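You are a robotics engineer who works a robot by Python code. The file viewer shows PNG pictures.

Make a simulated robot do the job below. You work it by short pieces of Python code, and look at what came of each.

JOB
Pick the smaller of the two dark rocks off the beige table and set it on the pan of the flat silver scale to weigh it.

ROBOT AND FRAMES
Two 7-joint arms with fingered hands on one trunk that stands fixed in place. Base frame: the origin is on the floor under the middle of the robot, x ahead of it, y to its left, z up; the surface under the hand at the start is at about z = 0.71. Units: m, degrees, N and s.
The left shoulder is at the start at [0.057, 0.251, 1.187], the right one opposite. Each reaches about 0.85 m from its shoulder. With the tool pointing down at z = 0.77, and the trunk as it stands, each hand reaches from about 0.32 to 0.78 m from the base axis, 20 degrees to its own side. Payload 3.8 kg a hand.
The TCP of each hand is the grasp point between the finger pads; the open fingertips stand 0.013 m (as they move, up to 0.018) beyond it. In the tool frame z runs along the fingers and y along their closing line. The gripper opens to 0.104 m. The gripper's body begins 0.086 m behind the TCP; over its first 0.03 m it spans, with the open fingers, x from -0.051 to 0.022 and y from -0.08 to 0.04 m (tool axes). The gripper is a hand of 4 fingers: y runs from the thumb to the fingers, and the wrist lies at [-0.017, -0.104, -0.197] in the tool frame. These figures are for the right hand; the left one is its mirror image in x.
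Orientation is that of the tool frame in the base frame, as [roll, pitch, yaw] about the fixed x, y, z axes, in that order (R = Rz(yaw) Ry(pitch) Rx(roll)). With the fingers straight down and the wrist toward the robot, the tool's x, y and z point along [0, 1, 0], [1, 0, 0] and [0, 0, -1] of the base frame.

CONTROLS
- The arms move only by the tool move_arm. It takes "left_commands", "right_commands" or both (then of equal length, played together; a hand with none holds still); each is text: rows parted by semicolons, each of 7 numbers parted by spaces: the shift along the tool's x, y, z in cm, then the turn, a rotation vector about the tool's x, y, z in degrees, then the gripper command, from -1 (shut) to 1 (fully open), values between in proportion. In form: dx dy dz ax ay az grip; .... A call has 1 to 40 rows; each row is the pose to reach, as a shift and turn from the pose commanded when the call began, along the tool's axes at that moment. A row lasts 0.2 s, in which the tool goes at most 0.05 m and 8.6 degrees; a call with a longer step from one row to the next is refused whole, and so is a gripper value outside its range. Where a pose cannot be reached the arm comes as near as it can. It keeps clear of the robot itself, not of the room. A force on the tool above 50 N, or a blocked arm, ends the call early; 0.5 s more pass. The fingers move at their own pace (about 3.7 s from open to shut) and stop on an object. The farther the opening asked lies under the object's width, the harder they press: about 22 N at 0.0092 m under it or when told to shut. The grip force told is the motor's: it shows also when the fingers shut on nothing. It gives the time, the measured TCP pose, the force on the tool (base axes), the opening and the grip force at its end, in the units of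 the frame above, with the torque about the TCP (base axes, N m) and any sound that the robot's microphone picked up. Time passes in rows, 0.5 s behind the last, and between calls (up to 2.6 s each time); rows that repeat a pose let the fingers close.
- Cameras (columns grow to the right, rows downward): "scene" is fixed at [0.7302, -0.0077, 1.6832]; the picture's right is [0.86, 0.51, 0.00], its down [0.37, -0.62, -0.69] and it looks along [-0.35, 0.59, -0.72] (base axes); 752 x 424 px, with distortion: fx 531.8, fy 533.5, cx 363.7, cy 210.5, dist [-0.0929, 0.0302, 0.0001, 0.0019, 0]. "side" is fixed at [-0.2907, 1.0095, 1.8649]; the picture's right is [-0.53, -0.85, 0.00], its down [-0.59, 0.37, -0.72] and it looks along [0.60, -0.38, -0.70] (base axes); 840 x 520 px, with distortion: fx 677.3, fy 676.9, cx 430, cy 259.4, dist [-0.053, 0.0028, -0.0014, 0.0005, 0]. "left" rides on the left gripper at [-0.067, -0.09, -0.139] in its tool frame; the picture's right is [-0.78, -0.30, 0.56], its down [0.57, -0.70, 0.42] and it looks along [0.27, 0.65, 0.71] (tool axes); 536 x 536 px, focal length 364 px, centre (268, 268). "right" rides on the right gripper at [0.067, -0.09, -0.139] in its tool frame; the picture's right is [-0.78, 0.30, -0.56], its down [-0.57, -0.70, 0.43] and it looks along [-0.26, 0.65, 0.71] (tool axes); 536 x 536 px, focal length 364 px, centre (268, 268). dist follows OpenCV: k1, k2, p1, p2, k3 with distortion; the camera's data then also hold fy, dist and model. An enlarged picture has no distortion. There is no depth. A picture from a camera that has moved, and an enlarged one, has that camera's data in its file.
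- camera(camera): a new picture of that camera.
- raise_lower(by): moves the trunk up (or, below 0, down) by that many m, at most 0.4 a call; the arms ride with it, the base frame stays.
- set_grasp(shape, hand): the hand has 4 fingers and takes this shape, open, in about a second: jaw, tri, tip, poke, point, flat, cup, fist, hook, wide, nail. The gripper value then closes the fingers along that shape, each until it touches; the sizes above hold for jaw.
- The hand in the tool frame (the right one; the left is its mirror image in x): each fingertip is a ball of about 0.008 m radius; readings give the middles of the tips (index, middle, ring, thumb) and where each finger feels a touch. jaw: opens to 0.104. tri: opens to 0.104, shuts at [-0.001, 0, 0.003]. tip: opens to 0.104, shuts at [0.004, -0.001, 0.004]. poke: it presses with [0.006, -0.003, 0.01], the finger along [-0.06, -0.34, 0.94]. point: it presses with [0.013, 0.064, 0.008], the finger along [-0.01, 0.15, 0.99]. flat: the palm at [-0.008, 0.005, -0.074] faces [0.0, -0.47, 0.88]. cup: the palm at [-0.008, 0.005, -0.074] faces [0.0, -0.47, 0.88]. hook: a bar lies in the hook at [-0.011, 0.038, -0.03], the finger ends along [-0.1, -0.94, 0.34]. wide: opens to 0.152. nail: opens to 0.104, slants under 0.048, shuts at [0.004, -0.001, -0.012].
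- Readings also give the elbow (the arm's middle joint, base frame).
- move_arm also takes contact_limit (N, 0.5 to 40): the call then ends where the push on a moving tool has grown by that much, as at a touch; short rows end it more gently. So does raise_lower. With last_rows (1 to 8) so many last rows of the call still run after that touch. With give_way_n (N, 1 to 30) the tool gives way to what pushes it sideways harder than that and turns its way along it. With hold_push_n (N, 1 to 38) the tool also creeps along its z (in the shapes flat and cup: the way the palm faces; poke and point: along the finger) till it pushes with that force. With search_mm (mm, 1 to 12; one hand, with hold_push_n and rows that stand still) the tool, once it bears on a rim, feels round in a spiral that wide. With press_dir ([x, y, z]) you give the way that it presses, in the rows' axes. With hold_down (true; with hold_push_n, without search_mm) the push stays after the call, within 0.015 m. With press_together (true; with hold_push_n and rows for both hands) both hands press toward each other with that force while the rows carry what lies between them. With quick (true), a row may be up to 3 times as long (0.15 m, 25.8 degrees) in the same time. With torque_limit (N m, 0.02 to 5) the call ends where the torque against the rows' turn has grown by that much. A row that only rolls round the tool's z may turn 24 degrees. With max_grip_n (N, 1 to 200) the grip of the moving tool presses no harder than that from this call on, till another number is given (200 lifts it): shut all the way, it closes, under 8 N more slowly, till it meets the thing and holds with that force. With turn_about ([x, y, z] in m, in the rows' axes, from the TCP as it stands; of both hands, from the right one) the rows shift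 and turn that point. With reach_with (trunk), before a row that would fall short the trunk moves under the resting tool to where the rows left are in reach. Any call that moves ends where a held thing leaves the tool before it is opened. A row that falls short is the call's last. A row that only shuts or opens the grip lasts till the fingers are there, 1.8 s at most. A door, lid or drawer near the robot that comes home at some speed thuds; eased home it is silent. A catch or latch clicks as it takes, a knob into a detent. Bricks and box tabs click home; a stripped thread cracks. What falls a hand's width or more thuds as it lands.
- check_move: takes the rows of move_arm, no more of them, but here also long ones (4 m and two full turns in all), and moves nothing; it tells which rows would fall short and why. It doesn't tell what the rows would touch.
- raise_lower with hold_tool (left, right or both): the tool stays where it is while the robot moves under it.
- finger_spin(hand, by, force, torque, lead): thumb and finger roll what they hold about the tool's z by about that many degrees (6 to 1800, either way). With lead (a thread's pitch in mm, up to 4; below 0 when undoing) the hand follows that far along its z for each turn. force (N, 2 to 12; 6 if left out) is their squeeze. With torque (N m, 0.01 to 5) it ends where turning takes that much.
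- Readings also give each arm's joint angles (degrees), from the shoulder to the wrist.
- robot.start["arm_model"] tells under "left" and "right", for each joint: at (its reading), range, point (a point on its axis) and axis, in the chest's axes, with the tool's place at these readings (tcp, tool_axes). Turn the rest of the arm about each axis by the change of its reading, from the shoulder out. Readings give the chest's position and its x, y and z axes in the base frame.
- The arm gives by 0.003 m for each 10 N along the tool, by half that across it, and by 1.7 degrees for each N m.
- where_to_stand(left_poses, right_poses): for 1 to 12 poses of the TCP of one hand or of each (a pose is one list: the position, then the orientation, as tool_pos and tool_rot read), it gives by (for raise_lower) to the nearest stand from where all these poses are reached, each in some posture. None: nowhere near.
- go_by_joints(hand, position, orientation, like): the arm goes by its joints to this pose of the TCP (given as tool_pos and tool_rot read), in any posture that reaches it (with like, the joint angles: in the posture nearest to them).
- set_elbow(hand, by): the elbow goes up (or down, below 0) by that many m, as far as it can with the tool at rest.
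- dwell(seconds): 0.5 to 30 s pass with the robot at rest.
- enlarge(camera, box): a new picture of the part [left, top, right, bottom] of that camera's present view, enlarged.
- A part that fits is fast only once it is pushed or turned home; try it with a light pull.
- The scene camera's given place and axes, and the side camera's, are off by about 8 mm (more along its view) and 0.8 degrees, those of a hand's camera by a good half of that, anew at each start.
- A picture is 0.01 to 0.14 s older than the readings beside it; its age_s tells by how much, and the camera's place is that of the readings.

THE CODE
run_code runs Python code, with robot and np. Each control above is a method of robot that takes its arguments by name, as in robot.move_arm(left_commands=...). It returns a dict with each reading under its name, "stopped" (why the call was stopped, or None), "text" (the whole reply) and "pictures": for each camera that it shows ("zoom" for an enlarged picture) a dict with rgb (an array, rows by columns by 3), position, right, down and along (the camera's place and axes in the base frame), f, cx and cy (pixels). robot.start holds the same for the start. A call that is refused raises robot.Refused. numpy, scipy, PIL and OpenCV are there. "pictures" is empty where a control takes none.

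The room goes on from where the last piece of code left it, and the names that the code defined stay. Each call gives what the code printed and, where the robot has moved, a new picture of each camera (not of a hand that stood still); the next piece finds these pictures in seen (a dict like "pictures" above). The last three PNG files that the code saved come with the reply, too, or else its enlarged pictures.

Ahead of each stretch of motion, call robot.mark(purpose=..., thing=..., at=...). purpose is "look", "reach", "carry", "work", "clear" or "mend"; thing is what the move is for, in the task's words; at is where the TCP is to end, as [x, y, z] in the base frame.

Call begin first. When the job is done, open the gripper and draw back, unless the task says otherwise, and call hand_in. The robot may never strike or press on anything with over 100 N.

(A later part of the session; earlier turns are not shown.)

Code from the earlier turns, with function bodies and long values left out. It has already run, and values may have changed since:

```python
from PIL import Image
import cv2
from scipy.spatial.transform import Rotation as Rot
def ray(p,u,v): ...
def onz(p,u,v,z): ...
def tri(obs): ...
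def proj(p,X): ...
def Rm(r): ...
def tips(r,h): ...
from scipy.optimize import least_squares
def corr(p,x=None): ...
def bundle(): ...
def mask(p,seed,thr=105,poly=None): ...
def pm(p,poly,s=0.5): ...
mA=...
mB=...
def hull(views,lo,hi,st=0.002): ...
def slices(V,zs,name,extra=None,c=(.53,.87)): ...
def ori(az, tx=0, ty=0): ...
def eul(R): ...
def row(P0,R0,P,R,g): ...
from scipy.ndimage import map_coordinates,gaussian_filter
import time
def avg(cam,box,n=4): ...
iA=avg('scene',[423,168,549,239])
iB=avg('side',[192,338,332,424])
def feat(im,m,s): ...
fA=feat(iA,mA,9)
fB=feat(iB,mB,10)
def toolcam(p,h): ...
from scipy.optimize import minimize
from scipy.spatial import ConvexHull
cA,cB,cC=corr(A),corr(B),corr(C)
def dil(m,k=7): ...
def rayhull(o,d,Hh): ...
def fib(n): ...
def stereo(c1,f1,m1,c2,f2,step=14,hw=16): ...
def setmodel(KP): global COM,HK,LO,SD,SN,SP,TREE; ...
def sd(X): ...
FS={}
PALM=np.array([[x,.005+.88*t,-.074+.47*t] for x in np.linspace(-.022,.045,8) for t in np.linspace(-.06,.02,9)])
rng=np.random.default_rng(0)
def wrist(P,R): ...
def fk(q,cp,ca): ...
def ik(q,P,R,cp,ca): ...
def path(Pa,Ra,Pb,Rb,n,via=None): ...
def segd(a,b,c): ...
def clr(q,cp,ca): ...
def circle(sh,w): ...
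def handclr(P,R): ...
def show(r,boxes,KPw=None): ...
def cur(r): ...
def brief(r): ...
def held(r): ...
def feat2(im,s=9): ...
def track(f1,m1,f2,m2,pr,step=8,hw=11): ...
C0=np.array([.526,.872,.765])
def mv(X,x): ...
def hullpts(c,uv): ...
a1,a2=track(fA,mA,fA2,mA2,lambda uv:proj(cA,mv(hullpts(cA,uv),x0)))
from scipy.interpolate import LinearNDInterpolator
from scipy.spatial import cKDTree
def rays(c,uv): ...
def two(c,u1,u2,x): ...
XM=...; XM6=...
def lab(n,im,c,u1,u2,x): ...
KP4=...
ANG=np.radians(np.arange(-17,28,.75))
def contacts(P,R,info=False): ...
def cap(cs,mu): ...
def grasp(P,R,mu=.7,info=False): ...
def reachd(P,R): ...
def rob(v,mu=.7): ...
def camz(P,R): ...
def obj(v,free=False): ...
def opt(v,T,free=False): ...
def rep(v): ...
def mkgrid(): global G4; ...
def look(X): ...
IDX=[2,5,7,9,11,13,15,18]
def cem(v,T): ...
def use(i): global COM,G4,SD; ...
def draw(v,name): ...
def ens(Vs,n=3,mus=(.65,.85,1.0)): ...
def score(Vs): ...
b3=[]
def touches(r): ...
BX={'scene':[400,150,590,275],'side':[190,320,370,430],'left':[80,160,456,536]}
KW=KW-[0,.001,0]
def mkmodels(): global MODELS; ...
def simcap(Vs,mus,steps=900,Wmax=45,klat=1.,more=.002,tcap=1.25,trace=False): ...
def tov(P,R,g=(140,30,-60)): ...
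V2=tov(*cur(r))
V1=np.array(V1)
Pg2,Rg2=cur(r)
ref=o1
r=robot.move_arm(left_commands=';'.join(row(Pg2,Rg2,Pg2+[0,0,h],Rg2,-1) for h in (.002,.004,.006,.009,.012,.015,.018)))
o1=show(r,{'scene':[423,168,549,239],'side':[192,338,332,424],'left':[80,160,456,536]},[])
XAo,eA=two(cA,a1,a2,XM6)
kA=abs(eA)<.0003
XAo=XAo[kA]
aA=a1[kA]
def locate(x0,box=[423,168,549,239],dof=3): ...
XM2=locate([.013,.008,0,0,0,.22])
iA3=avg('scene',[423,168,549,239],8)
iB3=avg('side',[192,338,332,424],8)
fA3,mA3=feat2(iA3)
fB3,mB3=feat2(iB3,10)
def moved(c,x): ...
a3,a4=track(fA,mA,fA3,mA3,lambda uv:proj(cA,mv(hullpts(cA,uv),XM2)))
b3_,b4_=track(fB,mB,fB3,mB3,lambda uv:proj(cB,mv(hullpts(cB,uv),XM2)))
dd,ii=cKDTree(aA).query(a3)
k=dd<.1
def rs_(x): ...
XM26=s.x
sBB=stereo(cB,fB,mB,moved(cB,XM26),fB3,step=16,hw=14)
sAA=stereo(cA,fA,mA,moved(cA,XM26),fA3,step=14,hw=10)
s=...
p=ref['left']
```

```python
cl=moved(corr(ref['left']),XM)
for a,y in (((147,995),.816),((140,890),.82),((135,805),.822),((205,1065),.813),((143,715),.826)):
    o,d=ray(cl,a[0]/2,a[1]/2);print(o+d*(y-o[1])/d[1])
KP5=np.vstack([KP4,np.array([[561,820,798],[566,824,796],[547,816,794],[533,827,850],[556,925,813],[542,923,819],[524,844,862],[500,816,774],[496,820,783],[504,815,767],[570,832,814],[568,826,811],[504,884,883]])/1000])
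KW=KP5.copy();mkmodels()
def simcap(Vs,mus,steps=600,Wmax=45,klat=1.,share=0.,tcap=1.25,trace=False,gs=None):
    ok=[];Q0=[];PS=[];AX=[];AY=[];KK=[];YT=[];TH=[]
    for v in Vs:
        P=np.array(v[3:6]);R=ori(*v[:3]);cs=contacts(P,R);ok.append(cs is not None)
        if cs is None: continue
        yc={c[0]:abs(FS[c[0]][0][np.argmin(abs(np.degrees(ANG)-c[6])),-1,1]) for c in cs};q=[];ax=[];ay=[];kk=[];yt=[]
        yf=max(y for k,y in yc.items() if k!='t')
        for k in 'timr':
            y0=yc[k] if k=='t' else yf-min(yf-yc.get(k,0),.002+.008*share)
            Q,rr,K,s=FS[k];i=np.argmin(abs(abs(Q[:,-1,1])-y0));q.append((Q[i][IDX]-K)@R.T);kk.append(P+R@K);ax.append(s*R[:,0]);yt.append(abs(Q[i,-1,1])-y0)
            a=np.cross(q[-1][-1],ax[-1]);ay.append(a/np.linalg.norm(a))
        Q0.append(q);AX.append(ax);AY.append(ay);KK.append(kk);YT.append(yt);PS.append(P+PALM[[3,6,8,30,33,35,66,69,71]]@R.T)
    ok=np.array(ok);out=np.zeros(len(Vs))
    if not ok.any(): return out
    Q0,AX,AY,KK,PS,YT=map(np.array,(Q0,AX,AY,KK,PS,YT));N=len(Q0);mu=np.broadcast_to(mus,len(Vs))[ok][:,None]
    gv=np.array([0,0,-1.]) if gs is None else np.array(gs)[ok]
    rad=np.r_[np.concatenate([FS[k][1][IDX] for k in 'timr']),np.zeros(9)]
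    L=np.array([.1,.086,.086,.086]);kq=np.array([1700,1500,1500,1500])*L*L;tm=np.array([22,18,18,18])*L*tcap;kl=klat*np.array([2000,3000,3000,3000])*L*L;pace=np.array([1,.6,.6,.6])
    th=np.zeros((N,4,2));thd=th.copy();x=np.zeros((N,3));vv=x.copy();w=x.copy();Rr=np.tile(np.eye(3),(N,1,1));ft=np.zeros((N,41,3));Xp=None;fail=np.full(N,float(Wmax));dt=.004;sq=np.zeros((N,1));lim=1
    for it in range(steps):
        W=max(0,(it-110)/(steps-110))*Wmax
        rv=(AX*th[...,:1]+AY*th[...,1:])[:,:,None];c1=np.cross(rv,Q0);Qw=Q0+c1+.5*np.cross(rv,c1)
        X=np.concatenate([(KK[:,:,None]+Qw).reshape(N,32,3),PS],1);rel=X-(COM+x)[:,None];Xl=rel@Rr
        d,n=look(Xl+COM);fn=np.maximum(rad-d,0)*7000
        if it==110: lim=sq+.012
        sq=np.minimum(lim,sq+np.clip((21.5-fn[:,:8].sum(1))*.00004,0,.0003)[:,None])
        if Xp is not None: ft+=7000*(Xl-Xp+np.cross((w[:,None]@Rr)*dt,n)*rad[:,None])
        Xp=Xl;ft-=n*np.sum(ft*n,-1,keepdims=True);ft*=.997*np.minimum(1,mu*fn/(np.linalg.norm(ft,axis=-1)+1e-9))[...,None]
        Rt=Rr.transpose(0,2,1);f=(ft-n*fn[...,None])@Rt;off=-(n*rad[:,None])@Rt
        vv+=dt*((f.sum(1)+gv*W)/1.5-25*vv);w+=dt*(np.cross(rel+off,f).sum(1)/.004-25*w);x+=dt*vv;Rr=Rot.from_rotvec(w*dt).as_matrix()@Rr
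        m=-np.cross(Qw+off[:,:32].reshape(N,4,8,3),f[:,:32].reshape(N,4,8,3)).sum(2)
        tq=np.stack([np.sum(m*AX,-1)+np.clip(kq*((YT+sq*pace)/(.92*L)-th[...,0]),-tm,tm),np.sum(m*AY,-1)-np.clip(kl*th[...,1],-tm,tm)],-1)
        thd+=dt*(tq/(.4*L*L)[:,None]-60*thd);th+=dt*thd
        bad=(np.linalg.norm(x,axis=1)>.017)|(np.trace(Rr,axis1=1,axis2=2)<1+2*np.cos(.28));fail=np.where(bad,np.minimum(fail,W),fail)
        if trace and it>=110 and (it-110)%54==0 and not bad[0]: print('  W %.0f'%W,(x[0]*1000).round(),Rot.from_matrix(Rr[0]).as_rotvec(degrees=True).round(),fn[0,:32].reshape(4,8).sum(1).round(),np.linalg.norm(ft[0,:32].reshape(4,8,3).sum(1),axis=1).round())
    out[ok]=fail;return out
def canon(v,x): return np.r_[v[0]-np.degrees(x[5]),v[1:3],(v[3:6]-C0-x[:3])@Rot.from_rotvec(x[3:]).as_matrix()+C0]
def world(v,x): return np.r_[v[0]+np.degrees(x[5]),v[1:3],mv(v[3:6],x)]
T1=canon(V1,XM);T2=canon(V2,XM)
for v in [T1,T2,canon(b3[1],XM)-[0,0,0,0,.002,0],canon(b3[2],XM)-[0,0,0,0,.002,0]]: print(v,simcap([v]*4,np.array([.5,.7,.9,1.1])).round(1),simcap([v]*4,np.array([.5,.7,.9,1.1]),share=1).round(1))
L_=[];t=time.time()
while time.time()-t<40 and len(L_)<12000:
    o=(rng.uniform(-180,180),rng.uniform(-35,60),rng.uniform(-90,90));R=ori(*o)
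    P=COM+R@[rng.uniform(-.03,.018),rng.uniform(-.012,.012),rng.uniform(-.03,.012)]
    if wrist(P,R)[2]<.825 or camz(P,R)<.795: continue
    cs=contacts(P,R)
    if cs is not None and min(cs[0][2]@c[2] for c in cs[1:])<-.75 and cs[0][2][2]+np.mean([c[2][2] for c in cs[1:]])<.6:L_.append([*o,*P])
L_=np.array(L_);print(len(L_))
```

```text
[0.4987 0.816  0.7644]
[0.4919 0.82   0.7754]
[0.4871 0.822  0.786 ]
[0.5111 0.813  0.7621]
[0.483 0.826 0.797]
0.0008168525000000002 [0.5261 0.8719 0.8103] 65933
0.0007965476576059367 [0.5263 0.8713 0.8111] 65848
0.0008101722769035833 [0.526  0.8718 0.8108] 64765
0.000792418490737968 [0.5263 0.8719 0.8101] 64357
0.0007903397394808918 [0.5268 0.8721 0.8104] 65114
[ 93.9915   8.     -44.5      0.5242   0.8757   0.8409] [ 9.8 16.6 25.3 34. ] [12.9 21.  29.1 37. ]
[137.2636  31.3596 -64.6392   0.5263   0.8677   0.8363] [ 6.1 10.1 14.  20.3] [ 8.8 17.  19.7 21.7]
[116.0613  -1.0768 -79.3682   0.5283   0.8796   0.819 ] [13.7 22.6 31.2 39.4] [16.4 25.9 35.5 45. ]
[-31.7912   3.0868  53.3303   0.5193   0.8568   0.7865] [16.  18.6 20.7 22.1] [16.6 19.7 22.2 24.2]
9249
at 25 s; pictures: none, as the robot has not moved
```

```python
t=time.time()
o=np.concatenate([simcap(a,.7,steps=400,Wmax=36,share=.5) for a in np.array_split(L_,len(L_)//400+1)]);print(time.time()-t)
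def ens(Vs,n=2,mus=(.6,.8)):
    O=[]
    for i,k,sh_ in zip(range(5),rng.permutation([.5,.7,1,1,2]),rng.permutation([0,0,.5,1,1])):
        use(i);E_=rng.normal(size=(n,6))*[1,1,1,.0012,.0012,.0012]
        O.append(simcap([v+e for v in Vs for e in E_],np.tile(np.resize(mus,n),len(Vs)),steps=450,Wmax=40,klat=k,share=sh_).reshape(-1,n))
    use(0);return np.hstack(O)
i=np.argsort(-o)[:150];top=L_[i];s=ens(top).mean(1);j=np.argsort(-s)[:40]
rd=[reachd(world(v,XM2)[3:],ori(*world(v,XM2)[:3])) for v in top];lp=[grasp(v[3:],ori(*v[:3])) for v in top]
print(np.c_[s,o[i],lp,top,rd][j]);TOP=top[j]
```

```text
47.10773825645447
[[  32.8941   26.8138    7.249   -53.6287  -12.3397  -58.0695    0.5182    0.8673    0.8214    0.9321]
 [  32.8824   28.0552   14.2319  -83.4063  -24.8403  -61.7784    0.5257    0.8725    0.8358    0.9358]
 [  31.7059   30.2897    1.9743  -58.3141   -4.1983  -52.1312    0.5135    0.8639    0.814     0.9234]
 [  31.3412   31.9034   10.8639  -64.8446   -0.0843  -48.75      0.5084    0.8729    0.8226    0.9277]
 [  30.9647   28.0552   10.6798  -65.1756  -17.0232  -53.5242    0.51      0.8651    0.835     0.919 ]
 [  30.9412   32.4       7.2639  -57.4534   -7.1499  -58.6071    0.5166    0.8589    0.8266    0.9308]
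 [  30.7059   34.6345   13.8088  -72.5539  -22.2772  -56.8775    0.5275    0.8636    0.8428    0.9317]
 [  30.6353   32.2759   16.7253  -77.59    -24.783   -38.2174    0.5185    0.8718    0.826     0.8827]
 [  30.6118   31.4069    8.2751  -60.9788  -27.6564  -49.0441    0.5245    0.8557    0.8356    0.9059]
 [  30.5059   31.6552   11.6857  -51.0017  -18.0845  -64.8342    0.5251    0.8571    0.8355    0.9353]
 [  30.4118   35.2552   13.0412  -65.2095  -15.6115  -42.3338    0.5146    0.8667    0.8279    0.9006]
 [  30.3059   25.3241    9.0046  -63.7157  -10.9806  -87.1157    0.5332    0.8698    0.8351    0.981 ]
 [  30.2941   32.0276   11.1151  -68.9275   -9.5476  -69.6687    0.5212    0.8741    0.8405    0.9636]
 [  30.2353   25.4483    9.3326  -55.5877  -17.4881  -72.8712    0.5329    0.8599    0.8342    0.956 ]
 [  30.0706   35.5034   10.1205  -63.8198  -16.3985  -47.8708    0.5127    0.8681    0.8275    0.9117]
 [  29.9176   29.4207   10.7283  -65.6019    4.0156  -59.6801    0.5146    0.8701    0.8225    0.9508]
 [  29.2118   27.0621   11.2556  -81.9599  -17.9868  -70.5418    0.5338    0.8719    0.8445    0.9631]
 [  29.1882   26.9379   10.9868  -67.8844  -13.9067  -65.8707    0.529     0.8601    0.8294    0.9518]
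 [  29.1765   29.0483   12.8502  -74.3439  -25.0729  -57.6937    0.5255    0.8707    0.8391    0.933 ]
 [  29.0824   28.9241   13.4177  -68.0087  -13.286   -40.8021    0.5118    0.8693    0.8233    0.8995]
 [  28.9294   26.3172   10.0425  -61.0154   -1.2105  -79.8701    0.5272    0.8667    0.839     0.9716]
 [  28.7294   29.2966   10.3521  -62.1217   12.5093  -50.8548    0.5154    0.8576    0.8179    0.9313]
 [  28.2588   31.4069    9.6664  -57.7564    0.8857  -56.262     0.5056    0.8577    0.8277    0.923 ]
 [  28.2353   29.4207   14.2052  -75.8549  -18.2277  -59.2365    0.5223    0.8744    0.8349    0.9419]
 [  28.1059   24.9517   14.9392  -76.0731  -16.3176  -42.9835    0.5158    0.8704    0.825     0.9036]
 [  27.9412   30.7862   11.9628  -69.3549   -6.7333  -55.3641    0.5147    0.8766    0.833     0.9426]
 [  27.9059   27.1862    6.1412  -69.6603   -1.1014  -56.153     0.5177    0.8694    0.8271    0.9453]
 [  27.8588   26.9379   11.5354  -70.2407  -14.0727  -65.0687    0.5235    0.8682    0.828     0.9525]
 [  27.5882   26.9379   12.3666  -69.047   -14.7741  -72.3045    0.5251    0.8674    0.8284    0.9622]
 [  27.1412   26.9379   30.015   -51.3455    9.2628  -53.8587    0.5156    0.8583    0.8193    0.9224]
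 [  27.1176   29.5448   11.8353  -69.0399  -14.94    -63.3495    0.5257    0.8736    0.837     0.9546]
 [  27.0118   25.3241   10.9481  -67.3841   -1.2276  -71.1795    0.5262    0.8782    0.8233    0.9764]
 [  27.0118   26.1931   10.6423  -71.7697  -12.9847  -44.4718    0.517     0.8684    0.8265    0.9112]
 [  26.8588   34.0138   11.7832  -67.4677  -19.8607  -48.765     0.514     0.8704    0.8322    0.9134]
 [  26.6824   26.5655   20.2385  -62.8121   14.8896  -57.4367    0.5176    0.8668    0.8164    0.9518]
 [  26.6471   25.2       8.4307  -69.2353   -1.2814  -82.3103    0.5252    0.8766    0.835     0.9823]
 [  26.5647   26.9379    7.5348 -171.4938  -32.1793  -23.4005    0.5123    0.8873    0.8263    0.7024]
 [  26.5059   26.4414    0.747  -161.0176  -25.996     4.4263    0.5189    0.878     0.8128    0.7637]
 [  26.3882   24.7034    9.0176  -61.0697   -5.5518  -87.3021    0.5298    0.8645    0.8286    0.9752]
 [  26.3176   27.6828   17.517   -83.0716  -21.6927  -42.4779    0.5229    0.8706    0.826     0.8963]]
at 25 s; pictures: none, as the robot has not moved
```

```python
for v in (TOP[0],TOP[1],TOP[29]):
    print(v,simcap([v]*3,np.array([.5,.7,.9]),steps=1500).round(1));contacts(v[3:],ori(*v[:3]),True);simcap([v],.7,trace=True)
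draw(TOP[0],'g1.png');draw(TOP[29],'g2.png')
BODY=np.array([[.017,-.104,-.197,.043],[.015,-.06,-.15,.04],[.012,-.03,-.12,.035],[-.072,-.10,-.15,.025],[.036,0,-.1,.018],[-.01,0,-.1,.018]])
def tiltR(ph,th): return Rot.from_rotvec(np.radians(th)*np.array([-np.sin(np.radians(ph)),np.cos(np.radians(ph)),0])).as_matrix()
def handpts(v,cs=None):
    P=v[3:6];R=ori(*v[:3]);cs=cs or contacts(P,R);an={c[0]:c[6] for c in cs};X=[BODY[:,:3]];rr=[BODY[:,3]]
    for k in 'timr': X.append(FS[k][0][np.argmin(abs(np.degrees(ANG)-an.get(k,5)))]);rr.append(FS[k][1]+.001)
    return P+np.vstack(X)@R.T,np.concatenate(rr)
def tiltinfo(u,cs=None):
    T=tiltR(*u[6:8]);X,rr=handpts(u,cs);k=np.argmin(KW@T[2]);piv=KW[k];Y=(X-piv)@T.T+[piv[0],piv[1],.765]
    return (Y[:,2]-rr).min()-.765,Y[0],-T[2]
def rdw(w): return min(np.linalg.norm(mv(w,XM2)-[.058+.33*b,.251,1.187-b]) for b in (.1,.15,.2))
U=[];Gs=[];t=time.time()
rd=np.array([rdw(wrist(v[3:],ori(*v[:3]))) for v in L_]);base=L_[(rd<.61)&(o>13)];print(len(base))
k=rd<.61;i=np.argsort(-o*k)[:40];s=ens(L_[i]).mean(1);j=np.argsort(-s)[:10];print(np.c_[s,o[i],L_[i],rd[i]][j]);RT=L_[i][j]
for v in base:
    cs=contacts(v[3:],ori(*v[:3]))
    for _ in range(30):
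        u=np.r_[v,rng.uniform(-180,180),rng.uniform(20,55)];c,w,g=tiltinfo(u,cs)
        if c>.003 and rdw(w)<.65 and w[2]>.825:U.append(u);Gs.append(g)
U=np.array(U);Gs=np.array(Gs);i=rng.permutation(len(U))[:9000];U=U[i];Gs=Gs[i];print(len(U),time.time()-t)
ot=np.concatenate([simcap(U[a],.7,steps=400,Wmax=40,share=.5,gs=Gs[a]) for a in np.array_split(np.arange(len(U)),len(U)//400+1)])
i=np.argsort(-ot)[:30];print(np.c_[ot,U][i])
```

```text
[-53.6287 -12.3397 -58.0695   0.5182   0.8673   0.8214] [ 9.9 20.4 31.1]
 palm 0.0069
  t [0.5297 0.9112 0.8588] [-0.16  0.96  0.22] seg 7 ang -4.2 clear 0.009 table 0.064
  i [0.5596 0.8199 0.8218] [ 0.71 -0.58  0.4 ] seg 13 ang -11.8 clear 0.006 table 0.045
  m [0.5624 0.8209 0.7998] [ 0.57 -0.81 -0.17] seg 18 ang -11.0 clear 0.007 table 0.026
  r [0.5712 0.8359 0.7838] [ 0.64 -0.67 -0.39] seg 17 ang -8.0 clear 0.011 table 0.007
  W 0 [-1.  0. -1.] [ 2. -0. -1.] [21.  5. 11.  6.] [9. 4. 7. 1.]
  W 5 [-1.  1. -2.] [ 3. -1. -2.] [21.  5. 11.  7.] [8. 3. 8. 1.]
  W 10 [-0.  1. -2.] [ 3. -2. -2.] [21.  5. 12.  8.] [8. 3. 8. 2.]
  W 15 [-0.  1. -3.] [ 4. -2. -3.] [20.  4. 13.  9.] [9. 3. 9. 3.]
  W 20 [ 0.  2. -5.] [ 6. -5. -5.] [21.  2. 14. 13.] [11.  1. 10.  5.]
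  W 25 [ 1.  2. -6.] [10. -9. -7.] [20.  0. 13. 17.] [13.  0.  9.  9.]
[-83.4063 -24.8403 -61.7784   0.5257   0.8725   0.8358] [18.  26.1 30.9]
 palm 0.0245
  t [0.5299 0.9108 0.8598] [0.17 0.8  0.58] seg 14 ang 1.8 clear 0.024 table 0.086
  i [0.5503 0.8223 0.8306] [ 0.15 -0.91  0.39] seg 9 ang -8.8 clear 0.005 table 0.042
  m [0.5402 0.8162 0.797 ] [ 0.09 -0.99  0.08] seg 18 ang -11.8 clear 0.006 table 0.024
  r [0.5508 0.8248 0.7829] [ 0.45 -0.74 -0.49] seg 18 ang -11.0 clear 0.007 table 0.006
  W 0 [-1.  2. -1.] [ 3. -1. -0.] [21.  3.  7. 11.] [8. 2. 5. 5.]
  W 5 [-1.  2. -2.] [ 3. -2. -1.] [21.  2.  8. 13.] [8. 2. 5. 6.]
  W 10 [ 0.  2. -3.] [ 3. -4. -2.] [21.  3.  8. 15.] [9. 2. 6. 7.]
  W 15 [ 1.  2. -5.] [ 4. -6. -3.] [21.  3.  8. 18.] [11.  2.  6.  9.]
  W 20 [ 2.  3. -6.] [ 5. -9. -5.] [21.  3. 10. 20.] [13.  2.  7. 10.]
  W 25 [ 3.  3. -8.] [  5. -11.  -6.] [21.  1. 12. 22.] [15.  1.  8. 12.]
[-51.3455   9.2628 -53.8587   0.5156   0.8583   0.8193] [15.3 25.5 35.1]
 palm 0.006
  t [0.5032 0.9117 0.8333] [-0.3   0.95  0.12] seg 10 ang -7.3 clear 0.008 table 0.038
  i [0.5436 0.8238 0.8378] [ 0.49 -0.58  0.65] seg 13 ang 0.2 clear 0.018 table 0.064
  m [0.5608 0.8206 0.8222] [ 0.3  -0.94  0.19] seg 16 ang -2.8 clear 0.015 table 0.048
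  r [0.566  0.8237 0.8016] [ 0.86 -0.51 -0.05] seg 18 ang -1.2 clear 0.017 table 0.029
  W 0 [-1. -0. -0.] [1. 0. 0.] [21.  4.  8.  7.] [5. 3. 5. 3.]
  W 5 [-1.  0. -1.] [ 2. -0. -0.] [21.  4.  9.  8.] [6. 2. 6. 4.]
  W 10 [-0.  0. -2.] [ 3. -1. -0.] [21.  3.  9.  9.] [8. 2. 7. 5.]
  W 15 [ 0.  0. -2.] [ 4. -2. -0.] [21.  2.  9. 11.] [10.  2.  7.  7.]
  W 20 [ 0.  0. -3.] [ 4. -2. -0.] [21.  2. 10. 12.] [12.  1.  7.  8.]
  W 25 [ 0.  0. -5.] [ 4. -1. -0.] [21.  1. 10. 13.] [15.  1.  7.  9.]
752
[[ 23.8588  23.9586 110.6473  -2.2645 -84.5311   0.5248   0.8615   0.8299   0.5442]
 [ 23.5529  24.4552 105.7512  -7.37   -58.3858   0.527    0.8753   0.8239   0.561 ]
 [ 23.4824  24.331  113.5861  -8.757  -83.5244   0.5211   0.8805   0.8255   0.5532]
 [ 23.1765  23.8345 118.0974  -9.3974 -89.3038   0.5213   0.8794   0.8271   0.5601]
 [ 23.1529  22.9655 123.2368   3.7435 -83.3466   0.5264   0.8766   0.826    0.5693]
 [ 22.8353  23.7103 103.384   -2.5094 -65.3806   0.5218   0.8736   0.8232   0.5483]
 [ 22.7882  22.9655 112.5813   1.3457 -67.7448   0.5165   0.8784   0.8262   0.547 ]
 [ 22.5882  23.4621 102.9992 -10.1537 -59.8011   0.524    0.8708   0.8249   0.5568]
 [ 22.4235  23.3379 102.122   -8.6198 -68.2339   0.5296   0.8653   0.8325   0.5476]
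 [ 22.2471  22.9655 106.8932 -13.5432 -79.2153   0.525    0.8739   0.8291   0.5473]]
9000 6.384038209915161
[[  37.5172  103.9526  -19.7077  -47.0146    0.5211    0.8686    0.8265  175.4036   44.0476]
 [  36.4138   90.1571   -7.4733  -68.2023    0.5305    0.8664    0.838   107.4536   49.945 ]
 [  36.2759  105.7512   -7.37    -58.3858    0.527     0.8753    0.8239  139.6174   33.8478]
 [  36.1379  103.9526  -19.7077  -47.0146    0.5211    0.8686    0.8265  153.2267   32.183 ]
 [  35.8621   90.1571   -7.4733  -68.2023    0.5305    0.8664    0.838   124.3703   47.8603]
 [  35.5862   98.5479   -2.666   -75.621     0.5299    0.8705    0.8369  102.2337   53.2069]
 [  35.4483  138.4664   -8.5778  -71.3279    0.5203    0.8792    0.8263  114.7627   53.8964]
 [  34.8966  103.146    -8.3091  -54.0807    0.5253    0.8627    0.8232  154.3152   41.0645]
 [  34.7586  103.384    -2.5094  -65.3806    0.5218    0.8736    0.8232  163.2312   38.2483]
 [  34.6207  102.9992  -10.1537  -59.8011    0.524     0.8708    0.8249  169.458    37.8422]
 [  34.4828  109.5854   -9.7996  -53.1009    0.5233    0.8737    0.8284  179.7736   45.0972]
 [  34.4828  109.2046   -8.5728  -45.7357    0.5222    0.868     0.8286  156.3694   49.2686]
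 [  34.4828  102.122    -8.6198  -68.2339    0.5296    0.8653    0.8325  113.2482   42.0228]
 [  34.2069  102.122    -8.6198  -68.2339    0.5296    0.8653    0.8325  126.0336   37.7226]
 [  34.2069  125.7349   -6.8161  -87.6473    0.5271    0.881     0.8304   96.1842   49.1924]
 [  33.931   132.9169  -13.9583  -84.4185    0.5229    0.8692    0.8283  106.0019   51.999 ]
 [  33.6552  138.4615  -16.1579  -58.7824    0.5251    0.8616    0.8208  120.1827   51.8916]
 [  33.6552   90.0174  -16.8847  -59.2787    0.5227    0.8691    0.8312  146.1565   28.1808]
 [  33.2414   90.6633   -8.0908  -77.1132    0.5019    0.8645    0.8213   86.9911   51.8228]
 [  33.2414  105.7512   -7.37    -58.3858    0.527     0.8753    0.8239  177.8484   33.9524]
 [  33.1034  105.7512   -7.37    -58.3858    0.527     0.8753    0.8239  134.2803   26.6683]
 [  33.1034   99.2995    0.2722  -63.3029    0.5277    0.8831    0.8288  124.9118   42.5194]
 [  33.1034   95.3501   -9.7048  -66.4899    0.5101    0.8691    0.822    93.8151   41.266 ]
 [  32.9655  103.9612   -4.7465  -69.9133    0.5267    0.8634    0.8227  167.2496   31.3475]
 [  32.9655  109.5854   -9.7996  -53.1009    0.5233    0.8737    0.8284  165.4722   38.9881]
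 [  32.9655   90.1571   -7.4733  -68.2023    0.5305    0.8664    0.838   122.0704   37.5143]
 [  32.8276  109.2046   -8.5728  -45.7357    0.5222    0.868     0.8286 -177.9872   48.0364]
 [  32.6897  109.5854   -9.7996  -53.1009    0.5233    0.8737    0.8284 -177.1527   39.2843]
 [  32.5517  110.6249   -3.8323  -81.0297    0.5261    0.8721    0.8315  105.3034   42.213 ]
 [  32.4138  103.146    -8.3091  -54.0807    0.5253    0.8627    0.8232  166.3641   39.4705]]
at 25 s; pictures: g1.png, g2.png
```

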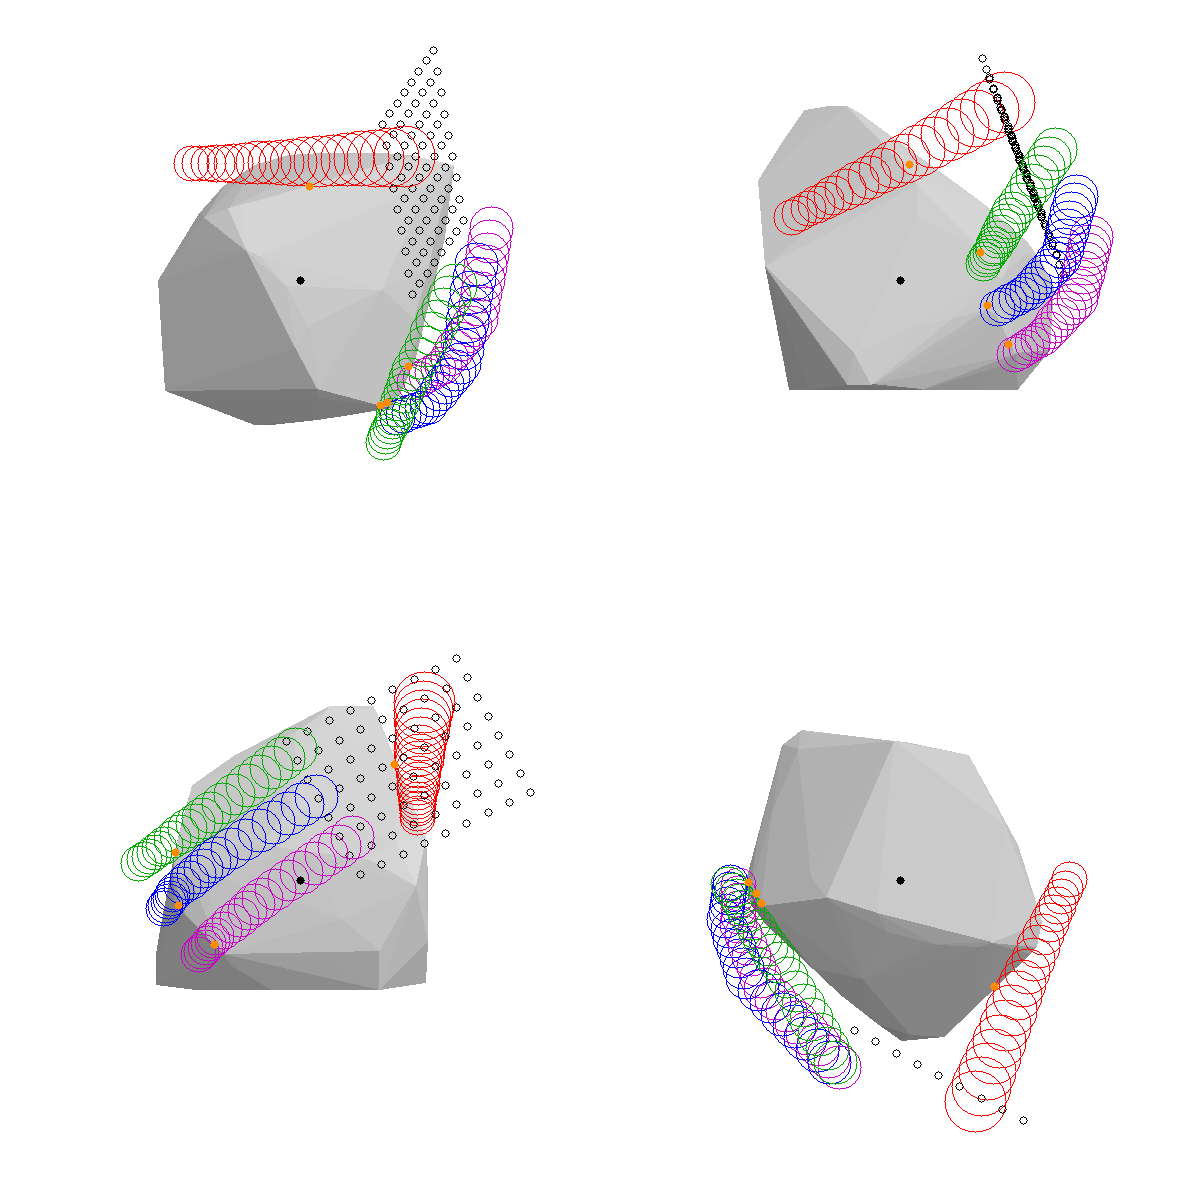

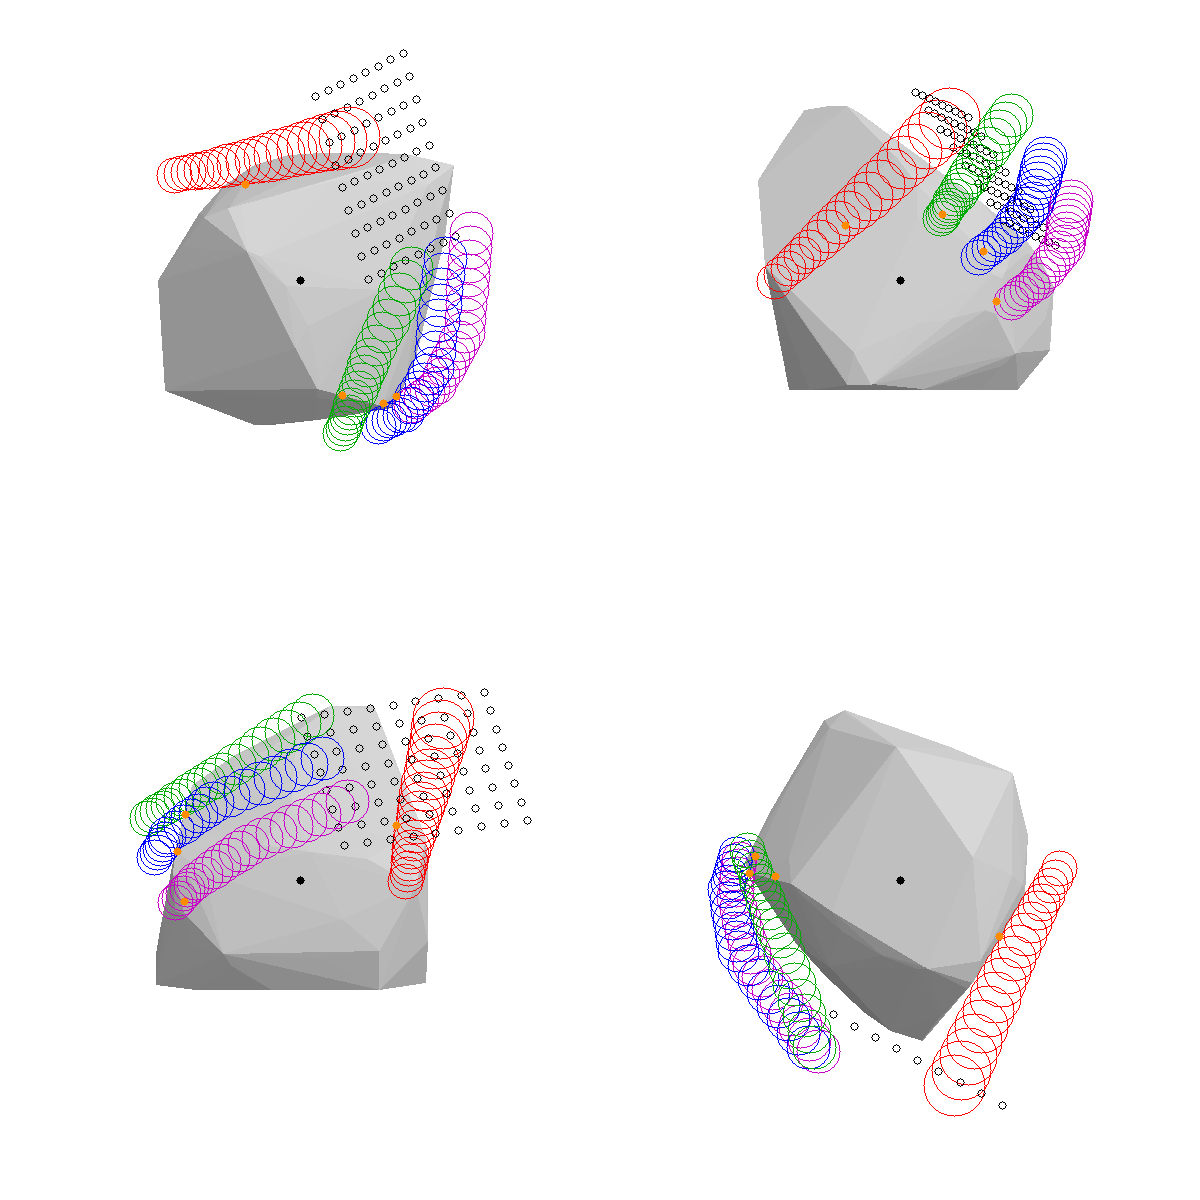

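```python
def ensU(Us,steps=450):
    O=[];O0=[];gs=[-tiltR(*u[6:8])[2] for u in Us];n=len(Us)
    for i,k,sh_ in zip(range(5),rng.permutation([.5,.7,1,1,2]),rng.permutation([0,0,.5,1,1])):
        use(i);E_=np.c_[rng.normal(size=(3,6))*[1,1,1,.0014,.0014,.0014],np.zeros((3,2))]
        q=simcap([u+e for u in Us for e in E_],np.tile([.5,.7,.7],n),steps=steps,Wmax=45,klat=k,share=sh_,gs=[g for gg in gs for g in (gg,gg,[0,0,-1.])],tcap=1.1).reshape(-1,3);O.append(q)
    use(0);return np.array(O)
def feas(u):
    cs=contacts(u[3:6],ori(*u[:3]))
    if cs is None or len(cs)<4 or u[7]>50: return False
    c,w,g=tiltinfo(u,cs);c0,w0,_=tiltinfo(np.r_[u[:7],0.01],cs)
    return c>.002 and c0>.006 and rdw(w)<.635 and rdw(w0)<.6 and min(w[2],w0[2])>.835 and min(q[7] for q in cs)>.004
def cemU(u,T):
    pop=np.array([u],float);t=time.time()
    while time.time()-t<T:
        new=[]
        for _ in range(600):
            v=pop[rng.integers(len(pop))]+rng.normal(size=8)*[4,3,4,.002,.002,.002,10,4]*rng.choice([.4,1,1.6])
            if len(pop)>2 and rng.random()<.5:v=v+.6*(pop[rng.integers(len(pop))]-pop[rng.integers(len(pop))])
            if feas(v):new.append(v)
            if len(new)>=24:break
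        al=np.vstack([p for p in pop if feas(p)]+new);s=ensU(al).mean(0)@[.35,.25,.4];i=np.argsort(-s)[:5];pop=al[i]
    return pop
PU=[]
for u in ([104,-15,-50,.522,.869,.826,155,38],[105.7,-7.4,-58.4,.527,.875,.826,135,36],[95,-7.5,-68,.53,.866,.836,115,47]):
    p=cemU(u,34);u=p.mean(0);PU.append(u);q=ensU([u],700)[:,0];print(u,feas(u),q.mean(0).round(1),q.min(0).round(1),tiltinfo(u));contacts(u[3:6],ori(*u[:3]),True)
```

```text
[100.2731  -6.9352 -58.0724   0.5252   0.8729   0.8247 155.2011  42.4265] True [21.5 33.7 22.3] [19.6 29.7 20.7] (np.float64(0.00402382409368085), array([0.2801, 0.7913, 0.8541]), array([-0.6124,  0.283 , -0.7381]))
 palm 0.0042
  t [0.5168 0.828  0.8422] [-0.08 -0.93  0.36] seg 12 ang -1.2 clear 0.018 table 0.060
  i [0.4992 0.9085 0.8452] [-0.4   0.91  0.14] seg 7 ang -0.5 clear 0.009 table 0.053
  m [0.5153 0.9193 0.8057] [-0.21  0.96  0.17] seg 18 ang 1.8 clear 0.020 table 0.035
  r [0.5039 0.9167 0.788 ] [-0.64  0.76 -0.1 ] seg 18 ang 1.8 clear 0.027 table 0.015
[105.1929  -7.4164 -57.8018   0.5268   0.88     0.8226 161.0014  42.7714] True [23.2 34.7 22.5] [21.4 31.8 21.5] (np.float64(0.003279811278517064), array([0.2899, 0.7771, 0.8506]), array([-0.6421,  0.2211, -0.7341]))
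 palm 0.0049
  t [0.5232 0.8274 0.8435] [-0.17 -0.94  0.31] seg 12 ang -7.3 clear 0.011 table 0.061
  i [0.4993 0.9086 0.8429] [-0.37  0.92  0.12] seg 7 ang 5.5 clear 0.012 table 0.050
  m [0.5154 0.9191 0.8032] [-0.21  0.96  0.16] seg 18 ang 6.2 clear 0.020 table 0.032
  r [0.5041 0.9161 0.7853] [-0.64  0.76 -0.1 ] seg 18 ang 5.5 clear 0.026 table 0.012
[108.0039  -6.166  -84.0771   0.5267   0.8684   0.8277 100.7171  41.4485] True [20.5 31.7 21.7] [17.9 28.4 20.5] (np.float64(0.002520984965250106), array([0.3529, 0.8027, 0.9418]), array([-0.1231,  0.6504, -0.7496]))
 palm 0.0076
  t [0.5344 0.8234 0.8339] [-0.01 -0.98  0.21] seg 15 ang 1.8 clear 0.018 table 0.061
  i [0.4859 0.9    0.8375] [-0.67  0.74  0.03] seg 7 ang -5.8 clear 0.009 table 0.059
  m [0.5124 0.9174 0.8097] [-0.21  0.96  0.16] seg 18 ang -0.5 clear 0.018 table 0.037
  r [0.5074 0.9185 0.7875] [-0.52  0.84 -0.17] seg 18 ang -3.5 clear 0.019 table 0.013
at 25 s; pictures: none, as the robot has not moved
```

```python
def fullsim(Us,mus,Ws,delta=.003,klat=1.,share=0.,tcap=1.1,trace=False,yaw=0,lift=.03):
    Q0=[];PS=[];AX=[];AY=[];KK=[];YT=[];ok=[]
    for v in Us:
        P=np.array(v[3:6]);R=ori(*v[:3]);cs=contacts(P,R);ok.append(cs is not None)
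        if cs is None: continue
        yc={c[0]:abs(FS[c[0]][0][np.argmin(abs(np.degrees(ANG)-c[6])),-1,1]) for c in cs};q=[];ax=[];ay=[];kk=[];yt=[]
        yf=max(y for k,y in yc.items() if k!='t')
        for k in 'timr':
            y0=yc[k] if k=='t' else yf-min(yf-yc.get(k,0),.002+.008*share)
            Q,rr,K,s=FS[k];i=np.argmin(abs(abs(Q[:,-1,1])-y0));q.append((Q[i][IDX]-K)@R.T);kk.append(P+R@K);ax.append(s*R[:,0]);yt.append(abs(Q[i,-1,1])-y0)
            a=np.cross(q[-1][-1],ax[-1]);ay.append(a/np.linalg.norm(a))
        Q0.append(q);AX.append(ax);AY.append(ay);KK.append(kk);YT.append(yt);PS.append(P+PALM[[3,6,8,30,33,35,66,69,71]]@R.T)
    ok=np.array(ok);out=np.full((len(Us),2),99.)
    if not ok.any(): return out
    Us=np.array(Us)[ok];Q0,AX,AY,KK,PS,YT=map(np.array,(Q0,AX,AY,KK,PS,YT));N=len(Q0);mu=np.array(mus)[ok][:,None];Ws=np.array(Ws)[ok][:,None]
    rad=np.r_[np.concatenate([FS[k][1][IDX] for k in 'timr']),np.zeros(9)]
    L=np.array([.1,.086,.086,.086]);kq=np.array([1700,1500,1500,1500])*L*L;tm=np.array([22,18,18,18])*L*tcap;kl=klat*np.array([2000,3000,3000,3000])*L*L;pace=np.array([1,.6,.6,.6])
    th=np.zeros((N,4,2));thd=th.copy();x=np.zeros((N,3));vv=x.copy();w=x.copy();Rr=np.tile(np.eye(3),(N,1,1));ft=np.zeros((N,41,3));Xp=None;dt=.004;sq=np.zeros((N,1));lim=1
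    Vb=KW[KW[:,2]<.785]-COM;gt=np.zeros((N,len(Vb),2));Yp=None;axs=np.c_[-np.sin(np.radians(Us[:,6])),np.cos(np.radians(Us[:,6])),np.zeros(N)]*np.radians(Us[:,7:8])
    for it in range(900):
        s=np.clip((it-110)/350,0,1);T=Rot.from_euler('z',yaw*s,degrees=True).as_matrix()@Rot.from_rotvec(axs*s).as_matrix();off_=-(T[:,2]@Vb.T).min(1)+delta*min(1,s*4)+lift*np.clip((it-460)/150,0,1)
        rv=(AX*th[...,:1]+AY*th[...,1:])[:,:,None];c1=np.cross(rv,Q0);Qw=Q0+c1+.5*np.cross(rv,c1)
        X=np.concatenate([(KK[:,:,None]+Qw).reshape(N,32,3),PS],1);rel=X-(COM+x)[:,None];Xl=rel@Rr
        d,n=look(Xl+COM);fn=np.maximum(rad-d,0)*7000
        if it==110: lim=sq+.012
        sq=np.minimum(lim,sq+np.clip((21.5-.5*fn[:,:32].sum(1))*.00004,0,.0003)[:,None])
        if Xp is not None: ft+=7000*(Xl-Xp+np.cross((w[:,None]@Rr)*dt,n)*rad[:,None])
        Xp=Xl;ft-=n*np.sum(ft*n,-1,keepdims=True);ft*=.998*np.minimum(1,mu*fn/(np.linalg.norm(ft,axis=-1)+1e-9))[...,None]
        Rt=Rr.transpose(0,2,1);f=(ft-n*fn[...,None])@Rt;off=-(n*rad[:,None])@Rt
        vb=Vb@Rt;Y=(vb+x[:,None])@T.transpose(0,2,1);gn=np.maximum(-(Y[...,2]+off_[:,None]),0)*8000
        if Yp is not None: gt-=4000*(Y-Yp)[...,:2]
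        Yp=Y;gt*=np.minimum(1,.6*gn/(np.linalg.norm(gt,axis=-1)+1e-9))[...,None];g=np.concatenate([gt,gn[...,None]],-1)@T
        vv+=dt*((f.sum(1)+g.sum(1)-T[:,2]*Ws)/1.5-25*vv);w+=dt*((np.cross(rel+off,f).sum(1)+np.cross(vb,g).sum(1))/.004-25*w);x+=dt*vv;Rr=Rot.from_rotvec(w*dt).as_matrix()@Rr
        m=-np.cross(Qw+off[:,:32].reshape(N,4,8,3),f[:,:32].reshape(N,4,8,3)).sum(2)
        tq=np.stack([np.sum(m*AX,-1)+np.clip(kq*((YT+sq*pace)/(.92*L)-th[...,0]),-tm,tm),np.sum(m*AY,-1)-np.clip(kl*th[...,1],-tm,tm)],-1)
        thd+=dt*(tq/(.4*L*L)[:,None]-60*thd);th+=dt*thd
        if trace and it>=110 and (it-110)%87==0: print('  s %.2f'%s,(x[0]*1000).round(),Rot.from_matrix(Rr[0]).as_rotvec(degrees=True).round(),fn[0,:32].reshape(4,8).sum(1).round(),np.linalg.norm(ft[0,:32].reshape(4,8,3).sum(1),axis=1).round(),'palm',fn[0,32:].sum().round(),'table',gn[0].sum().round())
    out[ok]=np.c_[np.linalg.norm(x,axis=1)*1000,np.degrees(Rot.from_matrix(Rr).magnitude())];return out
MU=[.45,.5,.55,.6,.65,.7,.8,.9]
C_=[np.r_[T1,0,0],np.r_[T2,0,0],np.r_[PU[1][:6],0,0]]+PU+[np.r_[PU[1][:6],135,38],np.r_[105,-6,-68,.527,.876,.824,130,38]]
for W in (20,24):
    o_=fullsim([u for u in C_ for m in MU],MU*len(C_),[W]*len(MU)*len(C_),share=.5)[:,0].reshape(len(C_),-1);print(W);print(o_.round())
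fullsim([PU[1]],[.65],[21],trace=True)
```

```text
20
[[34. 34. 34. 34. 33. 33. 31.  9.]
 [35. 33. 32. 32. 31. 31. 35. 13.]
 [35. 35. 35. 35. 36. 36.  6.  5.]
 [63. 63. 62. 61. 63. 18.  7.  6.]
 [63. 63. 62. 62. 62. 64.  6.  6.]
 [65. 65. 66. 17. 10.  8.  6.  4.]
 [63. 63. 62. 61. 18. 11.  5.  5.]
 [63. 63. 63. 63. 13.  7.  5.  5.]]
24
[[34. 34. 34. 34. 34. 34. 33. 31.]
 [34. 34. 34. 32. 32. 32. 31. 37.]
 [34. 35. 35. 35. 35. 35. 35.  7.]
 [62. 62. 61. 61. 60. 60. 62.  9.]
 [62. 62. 62. 61. 61. 60. 61.  7.]
 [63. 64. 64. 64. 64. 69. 10.  7.]
 [62. 62. 61. 61. 61. 60. 16.  6.]
 [62. 62. 62. 62. 61. 67. 14.  7.]]
  s 0.00 [ 1. -0. -1.] [-0.  0.  0.] [18. 10.  8.  7.] [5. 2. 2. 2.] palm 0.0 table 26.0
  s 0.25 [  1.  -1. -11.] [ 1. 10. -0.] [17.  3.  9. 13.] [11.  2.  6.  8.] palm 0.0 table 5.0
  s 0.50 [  1.  -2. -17.] [-0. 19. -3.] [17.  1.  9. 16.] [11.  0.  6. 10.] palm 0.0 table 4.0
  s 0.75 [  0.  -3. -20.] [-1. 27. -5.] [12.  0.  8. 17.] [ 8.  0.  5. 11.] palm 0.0 table 5.0
  s 0.99 [ -1.  -9. -34.] [11. 42. -9.] [ 4.  0.  0. 12.] [2. 0. 0. 5.] palm 0.0 table 17.0
  s 1.00 [ -8.  -9. -48.] [ 14.  46. -11.] [0. 0. 0. 6.] [0. 0. 0. 4.] palm 0.0 table 16.0
  s 1.00 [-20.  -3. -57.] [ 11.  42. -10.] [0. 0. 0. 7.] [0. 0. 0. 5.] palm 0.0 table 19.0
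  s 1.00 [-20.  -4. -57.] [ 11.  42. -11.] [0. 0. 0. 7.] [0. 0. 0. 4.] palm 0.0 table 18.0
  s 1.00 [-20.  -3. -57.] [ 11.  42. -11.] [0. 0. 0. 7.] [0. 0. 0. 4.] palm 0.0 table 18.0
  s 1.00 [-20.  -3. -57.] [ 11.  42. -10.] [0. 0. 0. 7.] [0. 0. 0. 4.] palm 0.0 table 18.0
at 25 s; pictures: none, as the robot has not moved
```

```python
def fullsim(Us,mus,Ws,klat=1.,share=0.,tcap=1.1,trace=False,lift=.03,mean=True):
    # u: az tx ty x y z phi theta delta kappa
    Q0=[];PS=[];AX=[];AY=[];KK=[];YT=[];ok=[];last=None
    for v in Us:
        if last is None or not np.array_equal(last,v[:6]):
            last=v[:6];P=np.array(v[3:6]);R=ori(*v[:3]);cs=contacts(P,R)
            if cs is not None:
                yc={c[0]:abs(FS[c[0]][0][np.argmin(abs(np.degrees(ANG)-c[6])),-1,1]) for c in cs};q=[];ax=[];ay=[];kk=[];yt=[]
                yf=max(y for k,y in yc.items() if k!='t')
                for k in 'timr':
                    y0=yc[k] if k=='t' else yf-min(yf-yc.get(k,0),.002+.008*share)
                    Q,rr,K,s=FS[k];i=np.argmin(abs(abs(Q[:,-1,1])-y0));q.append((Q[i][IDX]-K)@R.T);kk.append(P+R@K);ax.append(s*R[:,0]);yt.append(abs(Q[i,-1,1])-y0)
                    a=np.cross(q[-1][-1],ax[-1]);ay.append(a/np.linalg.norm(a))
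        ok.append(cs is not None)
        if cs is None: continue
        Q0.append(q);AX.append(ax);AY.append(ay);KK.append(kk);YT.append(yt);PS.append(P+PALM[[3,6,8,30,33,35,66,69,71]]@R.T)
    ok=np.array(ok);out=np.full((len(Us),2),99.)
    if not ok.any(): return out
    Us=np.array(Us)[ok];Q0,AX,AY,KK,PS,YT=map(np.array,(Q0,AX,AY,KK,PS,YT));N=len(Q0);mu=np.array(mus)[ok][:,None];Ws=np.array(Ws)[ok][:,None]
    rad=np.r_[np.concatenate([FS[k][1][IDX] for k in 'timr']),np.zeros(9)]
    L=np.array([.1,.086,.086,.086]);kq=np.array([1700,1500,1500,1500])*L*L;tm=np.array([22,18,18,18])*L*tcap;kl=klat*np.array([2000,3000,3000,3000])*L*L;pace=np.array([1,.6,.6,.6])
    th=np.zeros((N,4,2));thd=th.copy();x=np.zeros((N,3));vv=x.copy();w=x.copy();Rr=np.tile(np.eye(3),(N,1,1));ft=np.zeros((N,41,3));Xp=None;dt=.004;sq=np.zeros((N,1));lim=1
    Vb=KW[KW[:,2]<.78]-COM;gt=np.zeros((N,len(Vb),2));Yp=None;ph=np.radians(Us[:,6]);axs=np.c_[-np.sin(ph),np.cos(ph),np.zeros(N)]*np.radians(Us[:,7:8]);tr=np.c_[np.cos(ph),np.sin(ph),0*ph]*np.sin(np.radians(Us[:,7:8]))*.066*Us[:,9:10]
    for it in range(780):
        s=np.clip((it-110)/330,0,1)
        if it==0 or 110<it<=440:T=Rot.from_rotvec(axs*s).as_matrix()
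        off_=-(T[:,2]@Vb.T).min(1)+Us[:,8]*s+lift*np.clip((it-440)/120,0,1)
        rv=(AX*th[...,:1]+AY*th[...,1:])[:,:,None];c1=np.cross(rv,Q0);Qw=Q0+c1+.5*np.cross(rv,c1)
        X=np.concatenate([(KK[:,:,None]+Qw).reshape(N,32,3),PS],1);rel=X-(COM+x)[:,None];Xl=rel@Rr
        d,n=look(Xl+COM);fn=np.maximum(rad-d,0)*7000
        if it==110: lim=sq+.012
        sq=np.minimum(lim,sq+np.clip((21.5-(.5*fn[:,:32].sum(1) if mean else fn[:,:8].sum(1)))*.00004,0,.0003)[:,None])
        if Xp is not None: ft+=7000*(Xl-Xp+np.cross((w[:,None]@Rr)*dt,n)*rad[:,None])
        Xp=Xl;ft-=n*np.sum(ft*n,-1,keepdims=True);ft*=.998*np.minimum(1,mu*fn/(np.linalg.norm(ft,axis=-1)+1e-9))[...,None]
        Rt=Rr.transpose(0,2,1);f=(ft-n*fn[...,None])@Rt;off=-(n*rad[:,None])@Rt
        vb=Vb@Rt;Y=(vb+x[:,None])@T.transpose(0,2,1)+(tr*s)[:,None];gn=np.maximum(-(Y[...,2]+off_[:,None]),0)*8000
        if Yp is not None: gt-=4000*(Y-Yp)[...,:2]
        Yp=Y;gt*=np.minimum(1,.6*gn/(np.linalg.norm(gt,axis=-1)+1e-9))[...,None];g=np.concatenate([gt,gn[...,None]],-1)@T
        vv+=dt*((f.sum(1)+g.sum(1)-T[:,2]*Ws)/1.5-25*vv);w+=dt*((np.cross(rel+off,f).sum(1)+np.cross(vb,g).sum(1))/.004-25*w);x+=dt*vv;Rr=Rot.from_rotvec(w*dt).as_matrix()@Rr
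        m=-np.cross(Qw+off[:,:32].reshape(N,4,8,3),f[:,:32].reshape(N,4,8,3)).sum(2)
        tq=np.stack([np.sum(m*AX,-1)+np.clip(kq*((YT+sq*pace)/(.92*L)-th[...,0]),-tm,tm),np.sum(m*AY,-1)-np.clip(kl*th[...,1],-tm,tm)],-1)
        thd+=dt*(tq/(.4*L*L)[:,None]-60*thd);th+=dt*thd
        if trace and it>=110 and (it-110)%83==0: print('  s %.2f'%s,(x[0]*1000).round(),Rot.from_matrix(Rr[0]).as_rotvec(degrees=True).round(),fn[0,:32].reshape(4,8).sum(1).round(),np.linalg.norm(ft[0,:32].reshape(4,8,3).sum(1),axis=1).round(),'palm',fn[0,32:].sum().round(),'table',gn[0].sum().round())
    out[ok]=np.c_[np.linalg.norm(x,axis=1)*1000,np.degrees(Rot.from_matrix(Rr).magnitude())];return out
MU=[.35,.4,.45,.5,.55,.6,.7,.8]
C_=[np.r_[g,ph,th,d,k] for g in (PU[1][:6],PU[2][:6],[100,-6,-68,.527,.873,.831]) for ph,th,d,k in ((100,40,0,1),(100,55,0,1),(120,45,0,1),(120,45,-.003,1.3),(145,45,0,1.3))]
t=time.time();o_=fullsim([u for u in C_ for m in MU],MU*len(C_),[22]*len(MU)*len(C_),share=.5)[:,0].reshape(len(C_),-1);print(time.time()-t)
for u,a in zip(C_,o_):c,w,g=tiltinfo(u);print(u[[0,1,2,6,7,8,9]],a.round(),round(c,3),round(rdw(w),3))
```

```text
1.2662150859832764
[105.1929  -7.4164 -57.8018 100.      40.       0.       1.    ] [67. 67. 68. 67. 67. 67. 67.  4.] 0.003 0.652
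[105.1929  -7.4164 -57.8018 100.      55.       0.       1.    ] [77. 77. 79. 82. 81. 80. 14.  3.] -0.0 0.694
[105.1929  -7.4164 -57.8018 120.      45.       0.       1.    ] [68. 70. 70. 70. 73. 72.  4.  4.] -0.004 0.616
[105.1929  -7.4164 -57.8018 120.      45.      -0.003    1.3   ] [77. 77. 75. 74. 72. 69. 67. 17.] -0.004 0.616
[105.1929  -7.4164 -57.8018 145.      45.       0.       1.3   ] [78. 78. 77. 77. 73. 71.  7.  5.] -0.002 0.566
[108.0039  -6.166  -84.0771 100.      40.       0.       1.    ] [68. 68. 68. 68. 68. 68. 66.  7.] 0.003 0.586
[108.0039  -6.166  -84.0771 100.      55.       0.       1.    ] [81. 82. 83. 83. 79. 78. 14.  7.] -0.001 0.619
[108.0039  -6.166  -84.0771 120.      45.       0.       1.    ] [70. 71. 71. 74. 76. 11.  7.  4.] -0.005 0.563
[108.0039  -6.166  -84.0771 120.      45.      -0.003    1.3   ] [78. 77. 77. 73. 73. 74. 11.  8.] -0.005 0.563
[108.0039  -6.166  -84.0771 145.      45.       0.       1.3   ] [78. 77. 77. 76. 73. 72.  5.  5.] -0.008 0.545
[100.  -6. -68. 100.  40.   0.   1.] [66. 67. 67. 67. 66. 65. 67. 11.] 0.006 0.626
[100.  -6. -68. 100.  55.   0.   1.] [75. 75. 80. 80. 81. 82. 81.  9.] 0.001 0.664
[100.  -6. -68. 120.  45.   0.   1.] [67. 69. 68. 68. 67. 68. 12.  6.] -0.001 0.595
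[100.     -6.    -68.    120.     45.     -0.003   1.3  ] [73. 76. 76. 74. 72. 70. 67. 13.] -0.001 0.595
[100.   -6.  -68.  145.   45.    0.    1.3] [78. 78. 78. 77. 76. 73. 66. 11.] -0.0 0.559
at 25 s; pictures: none, as the robot has not moved
```

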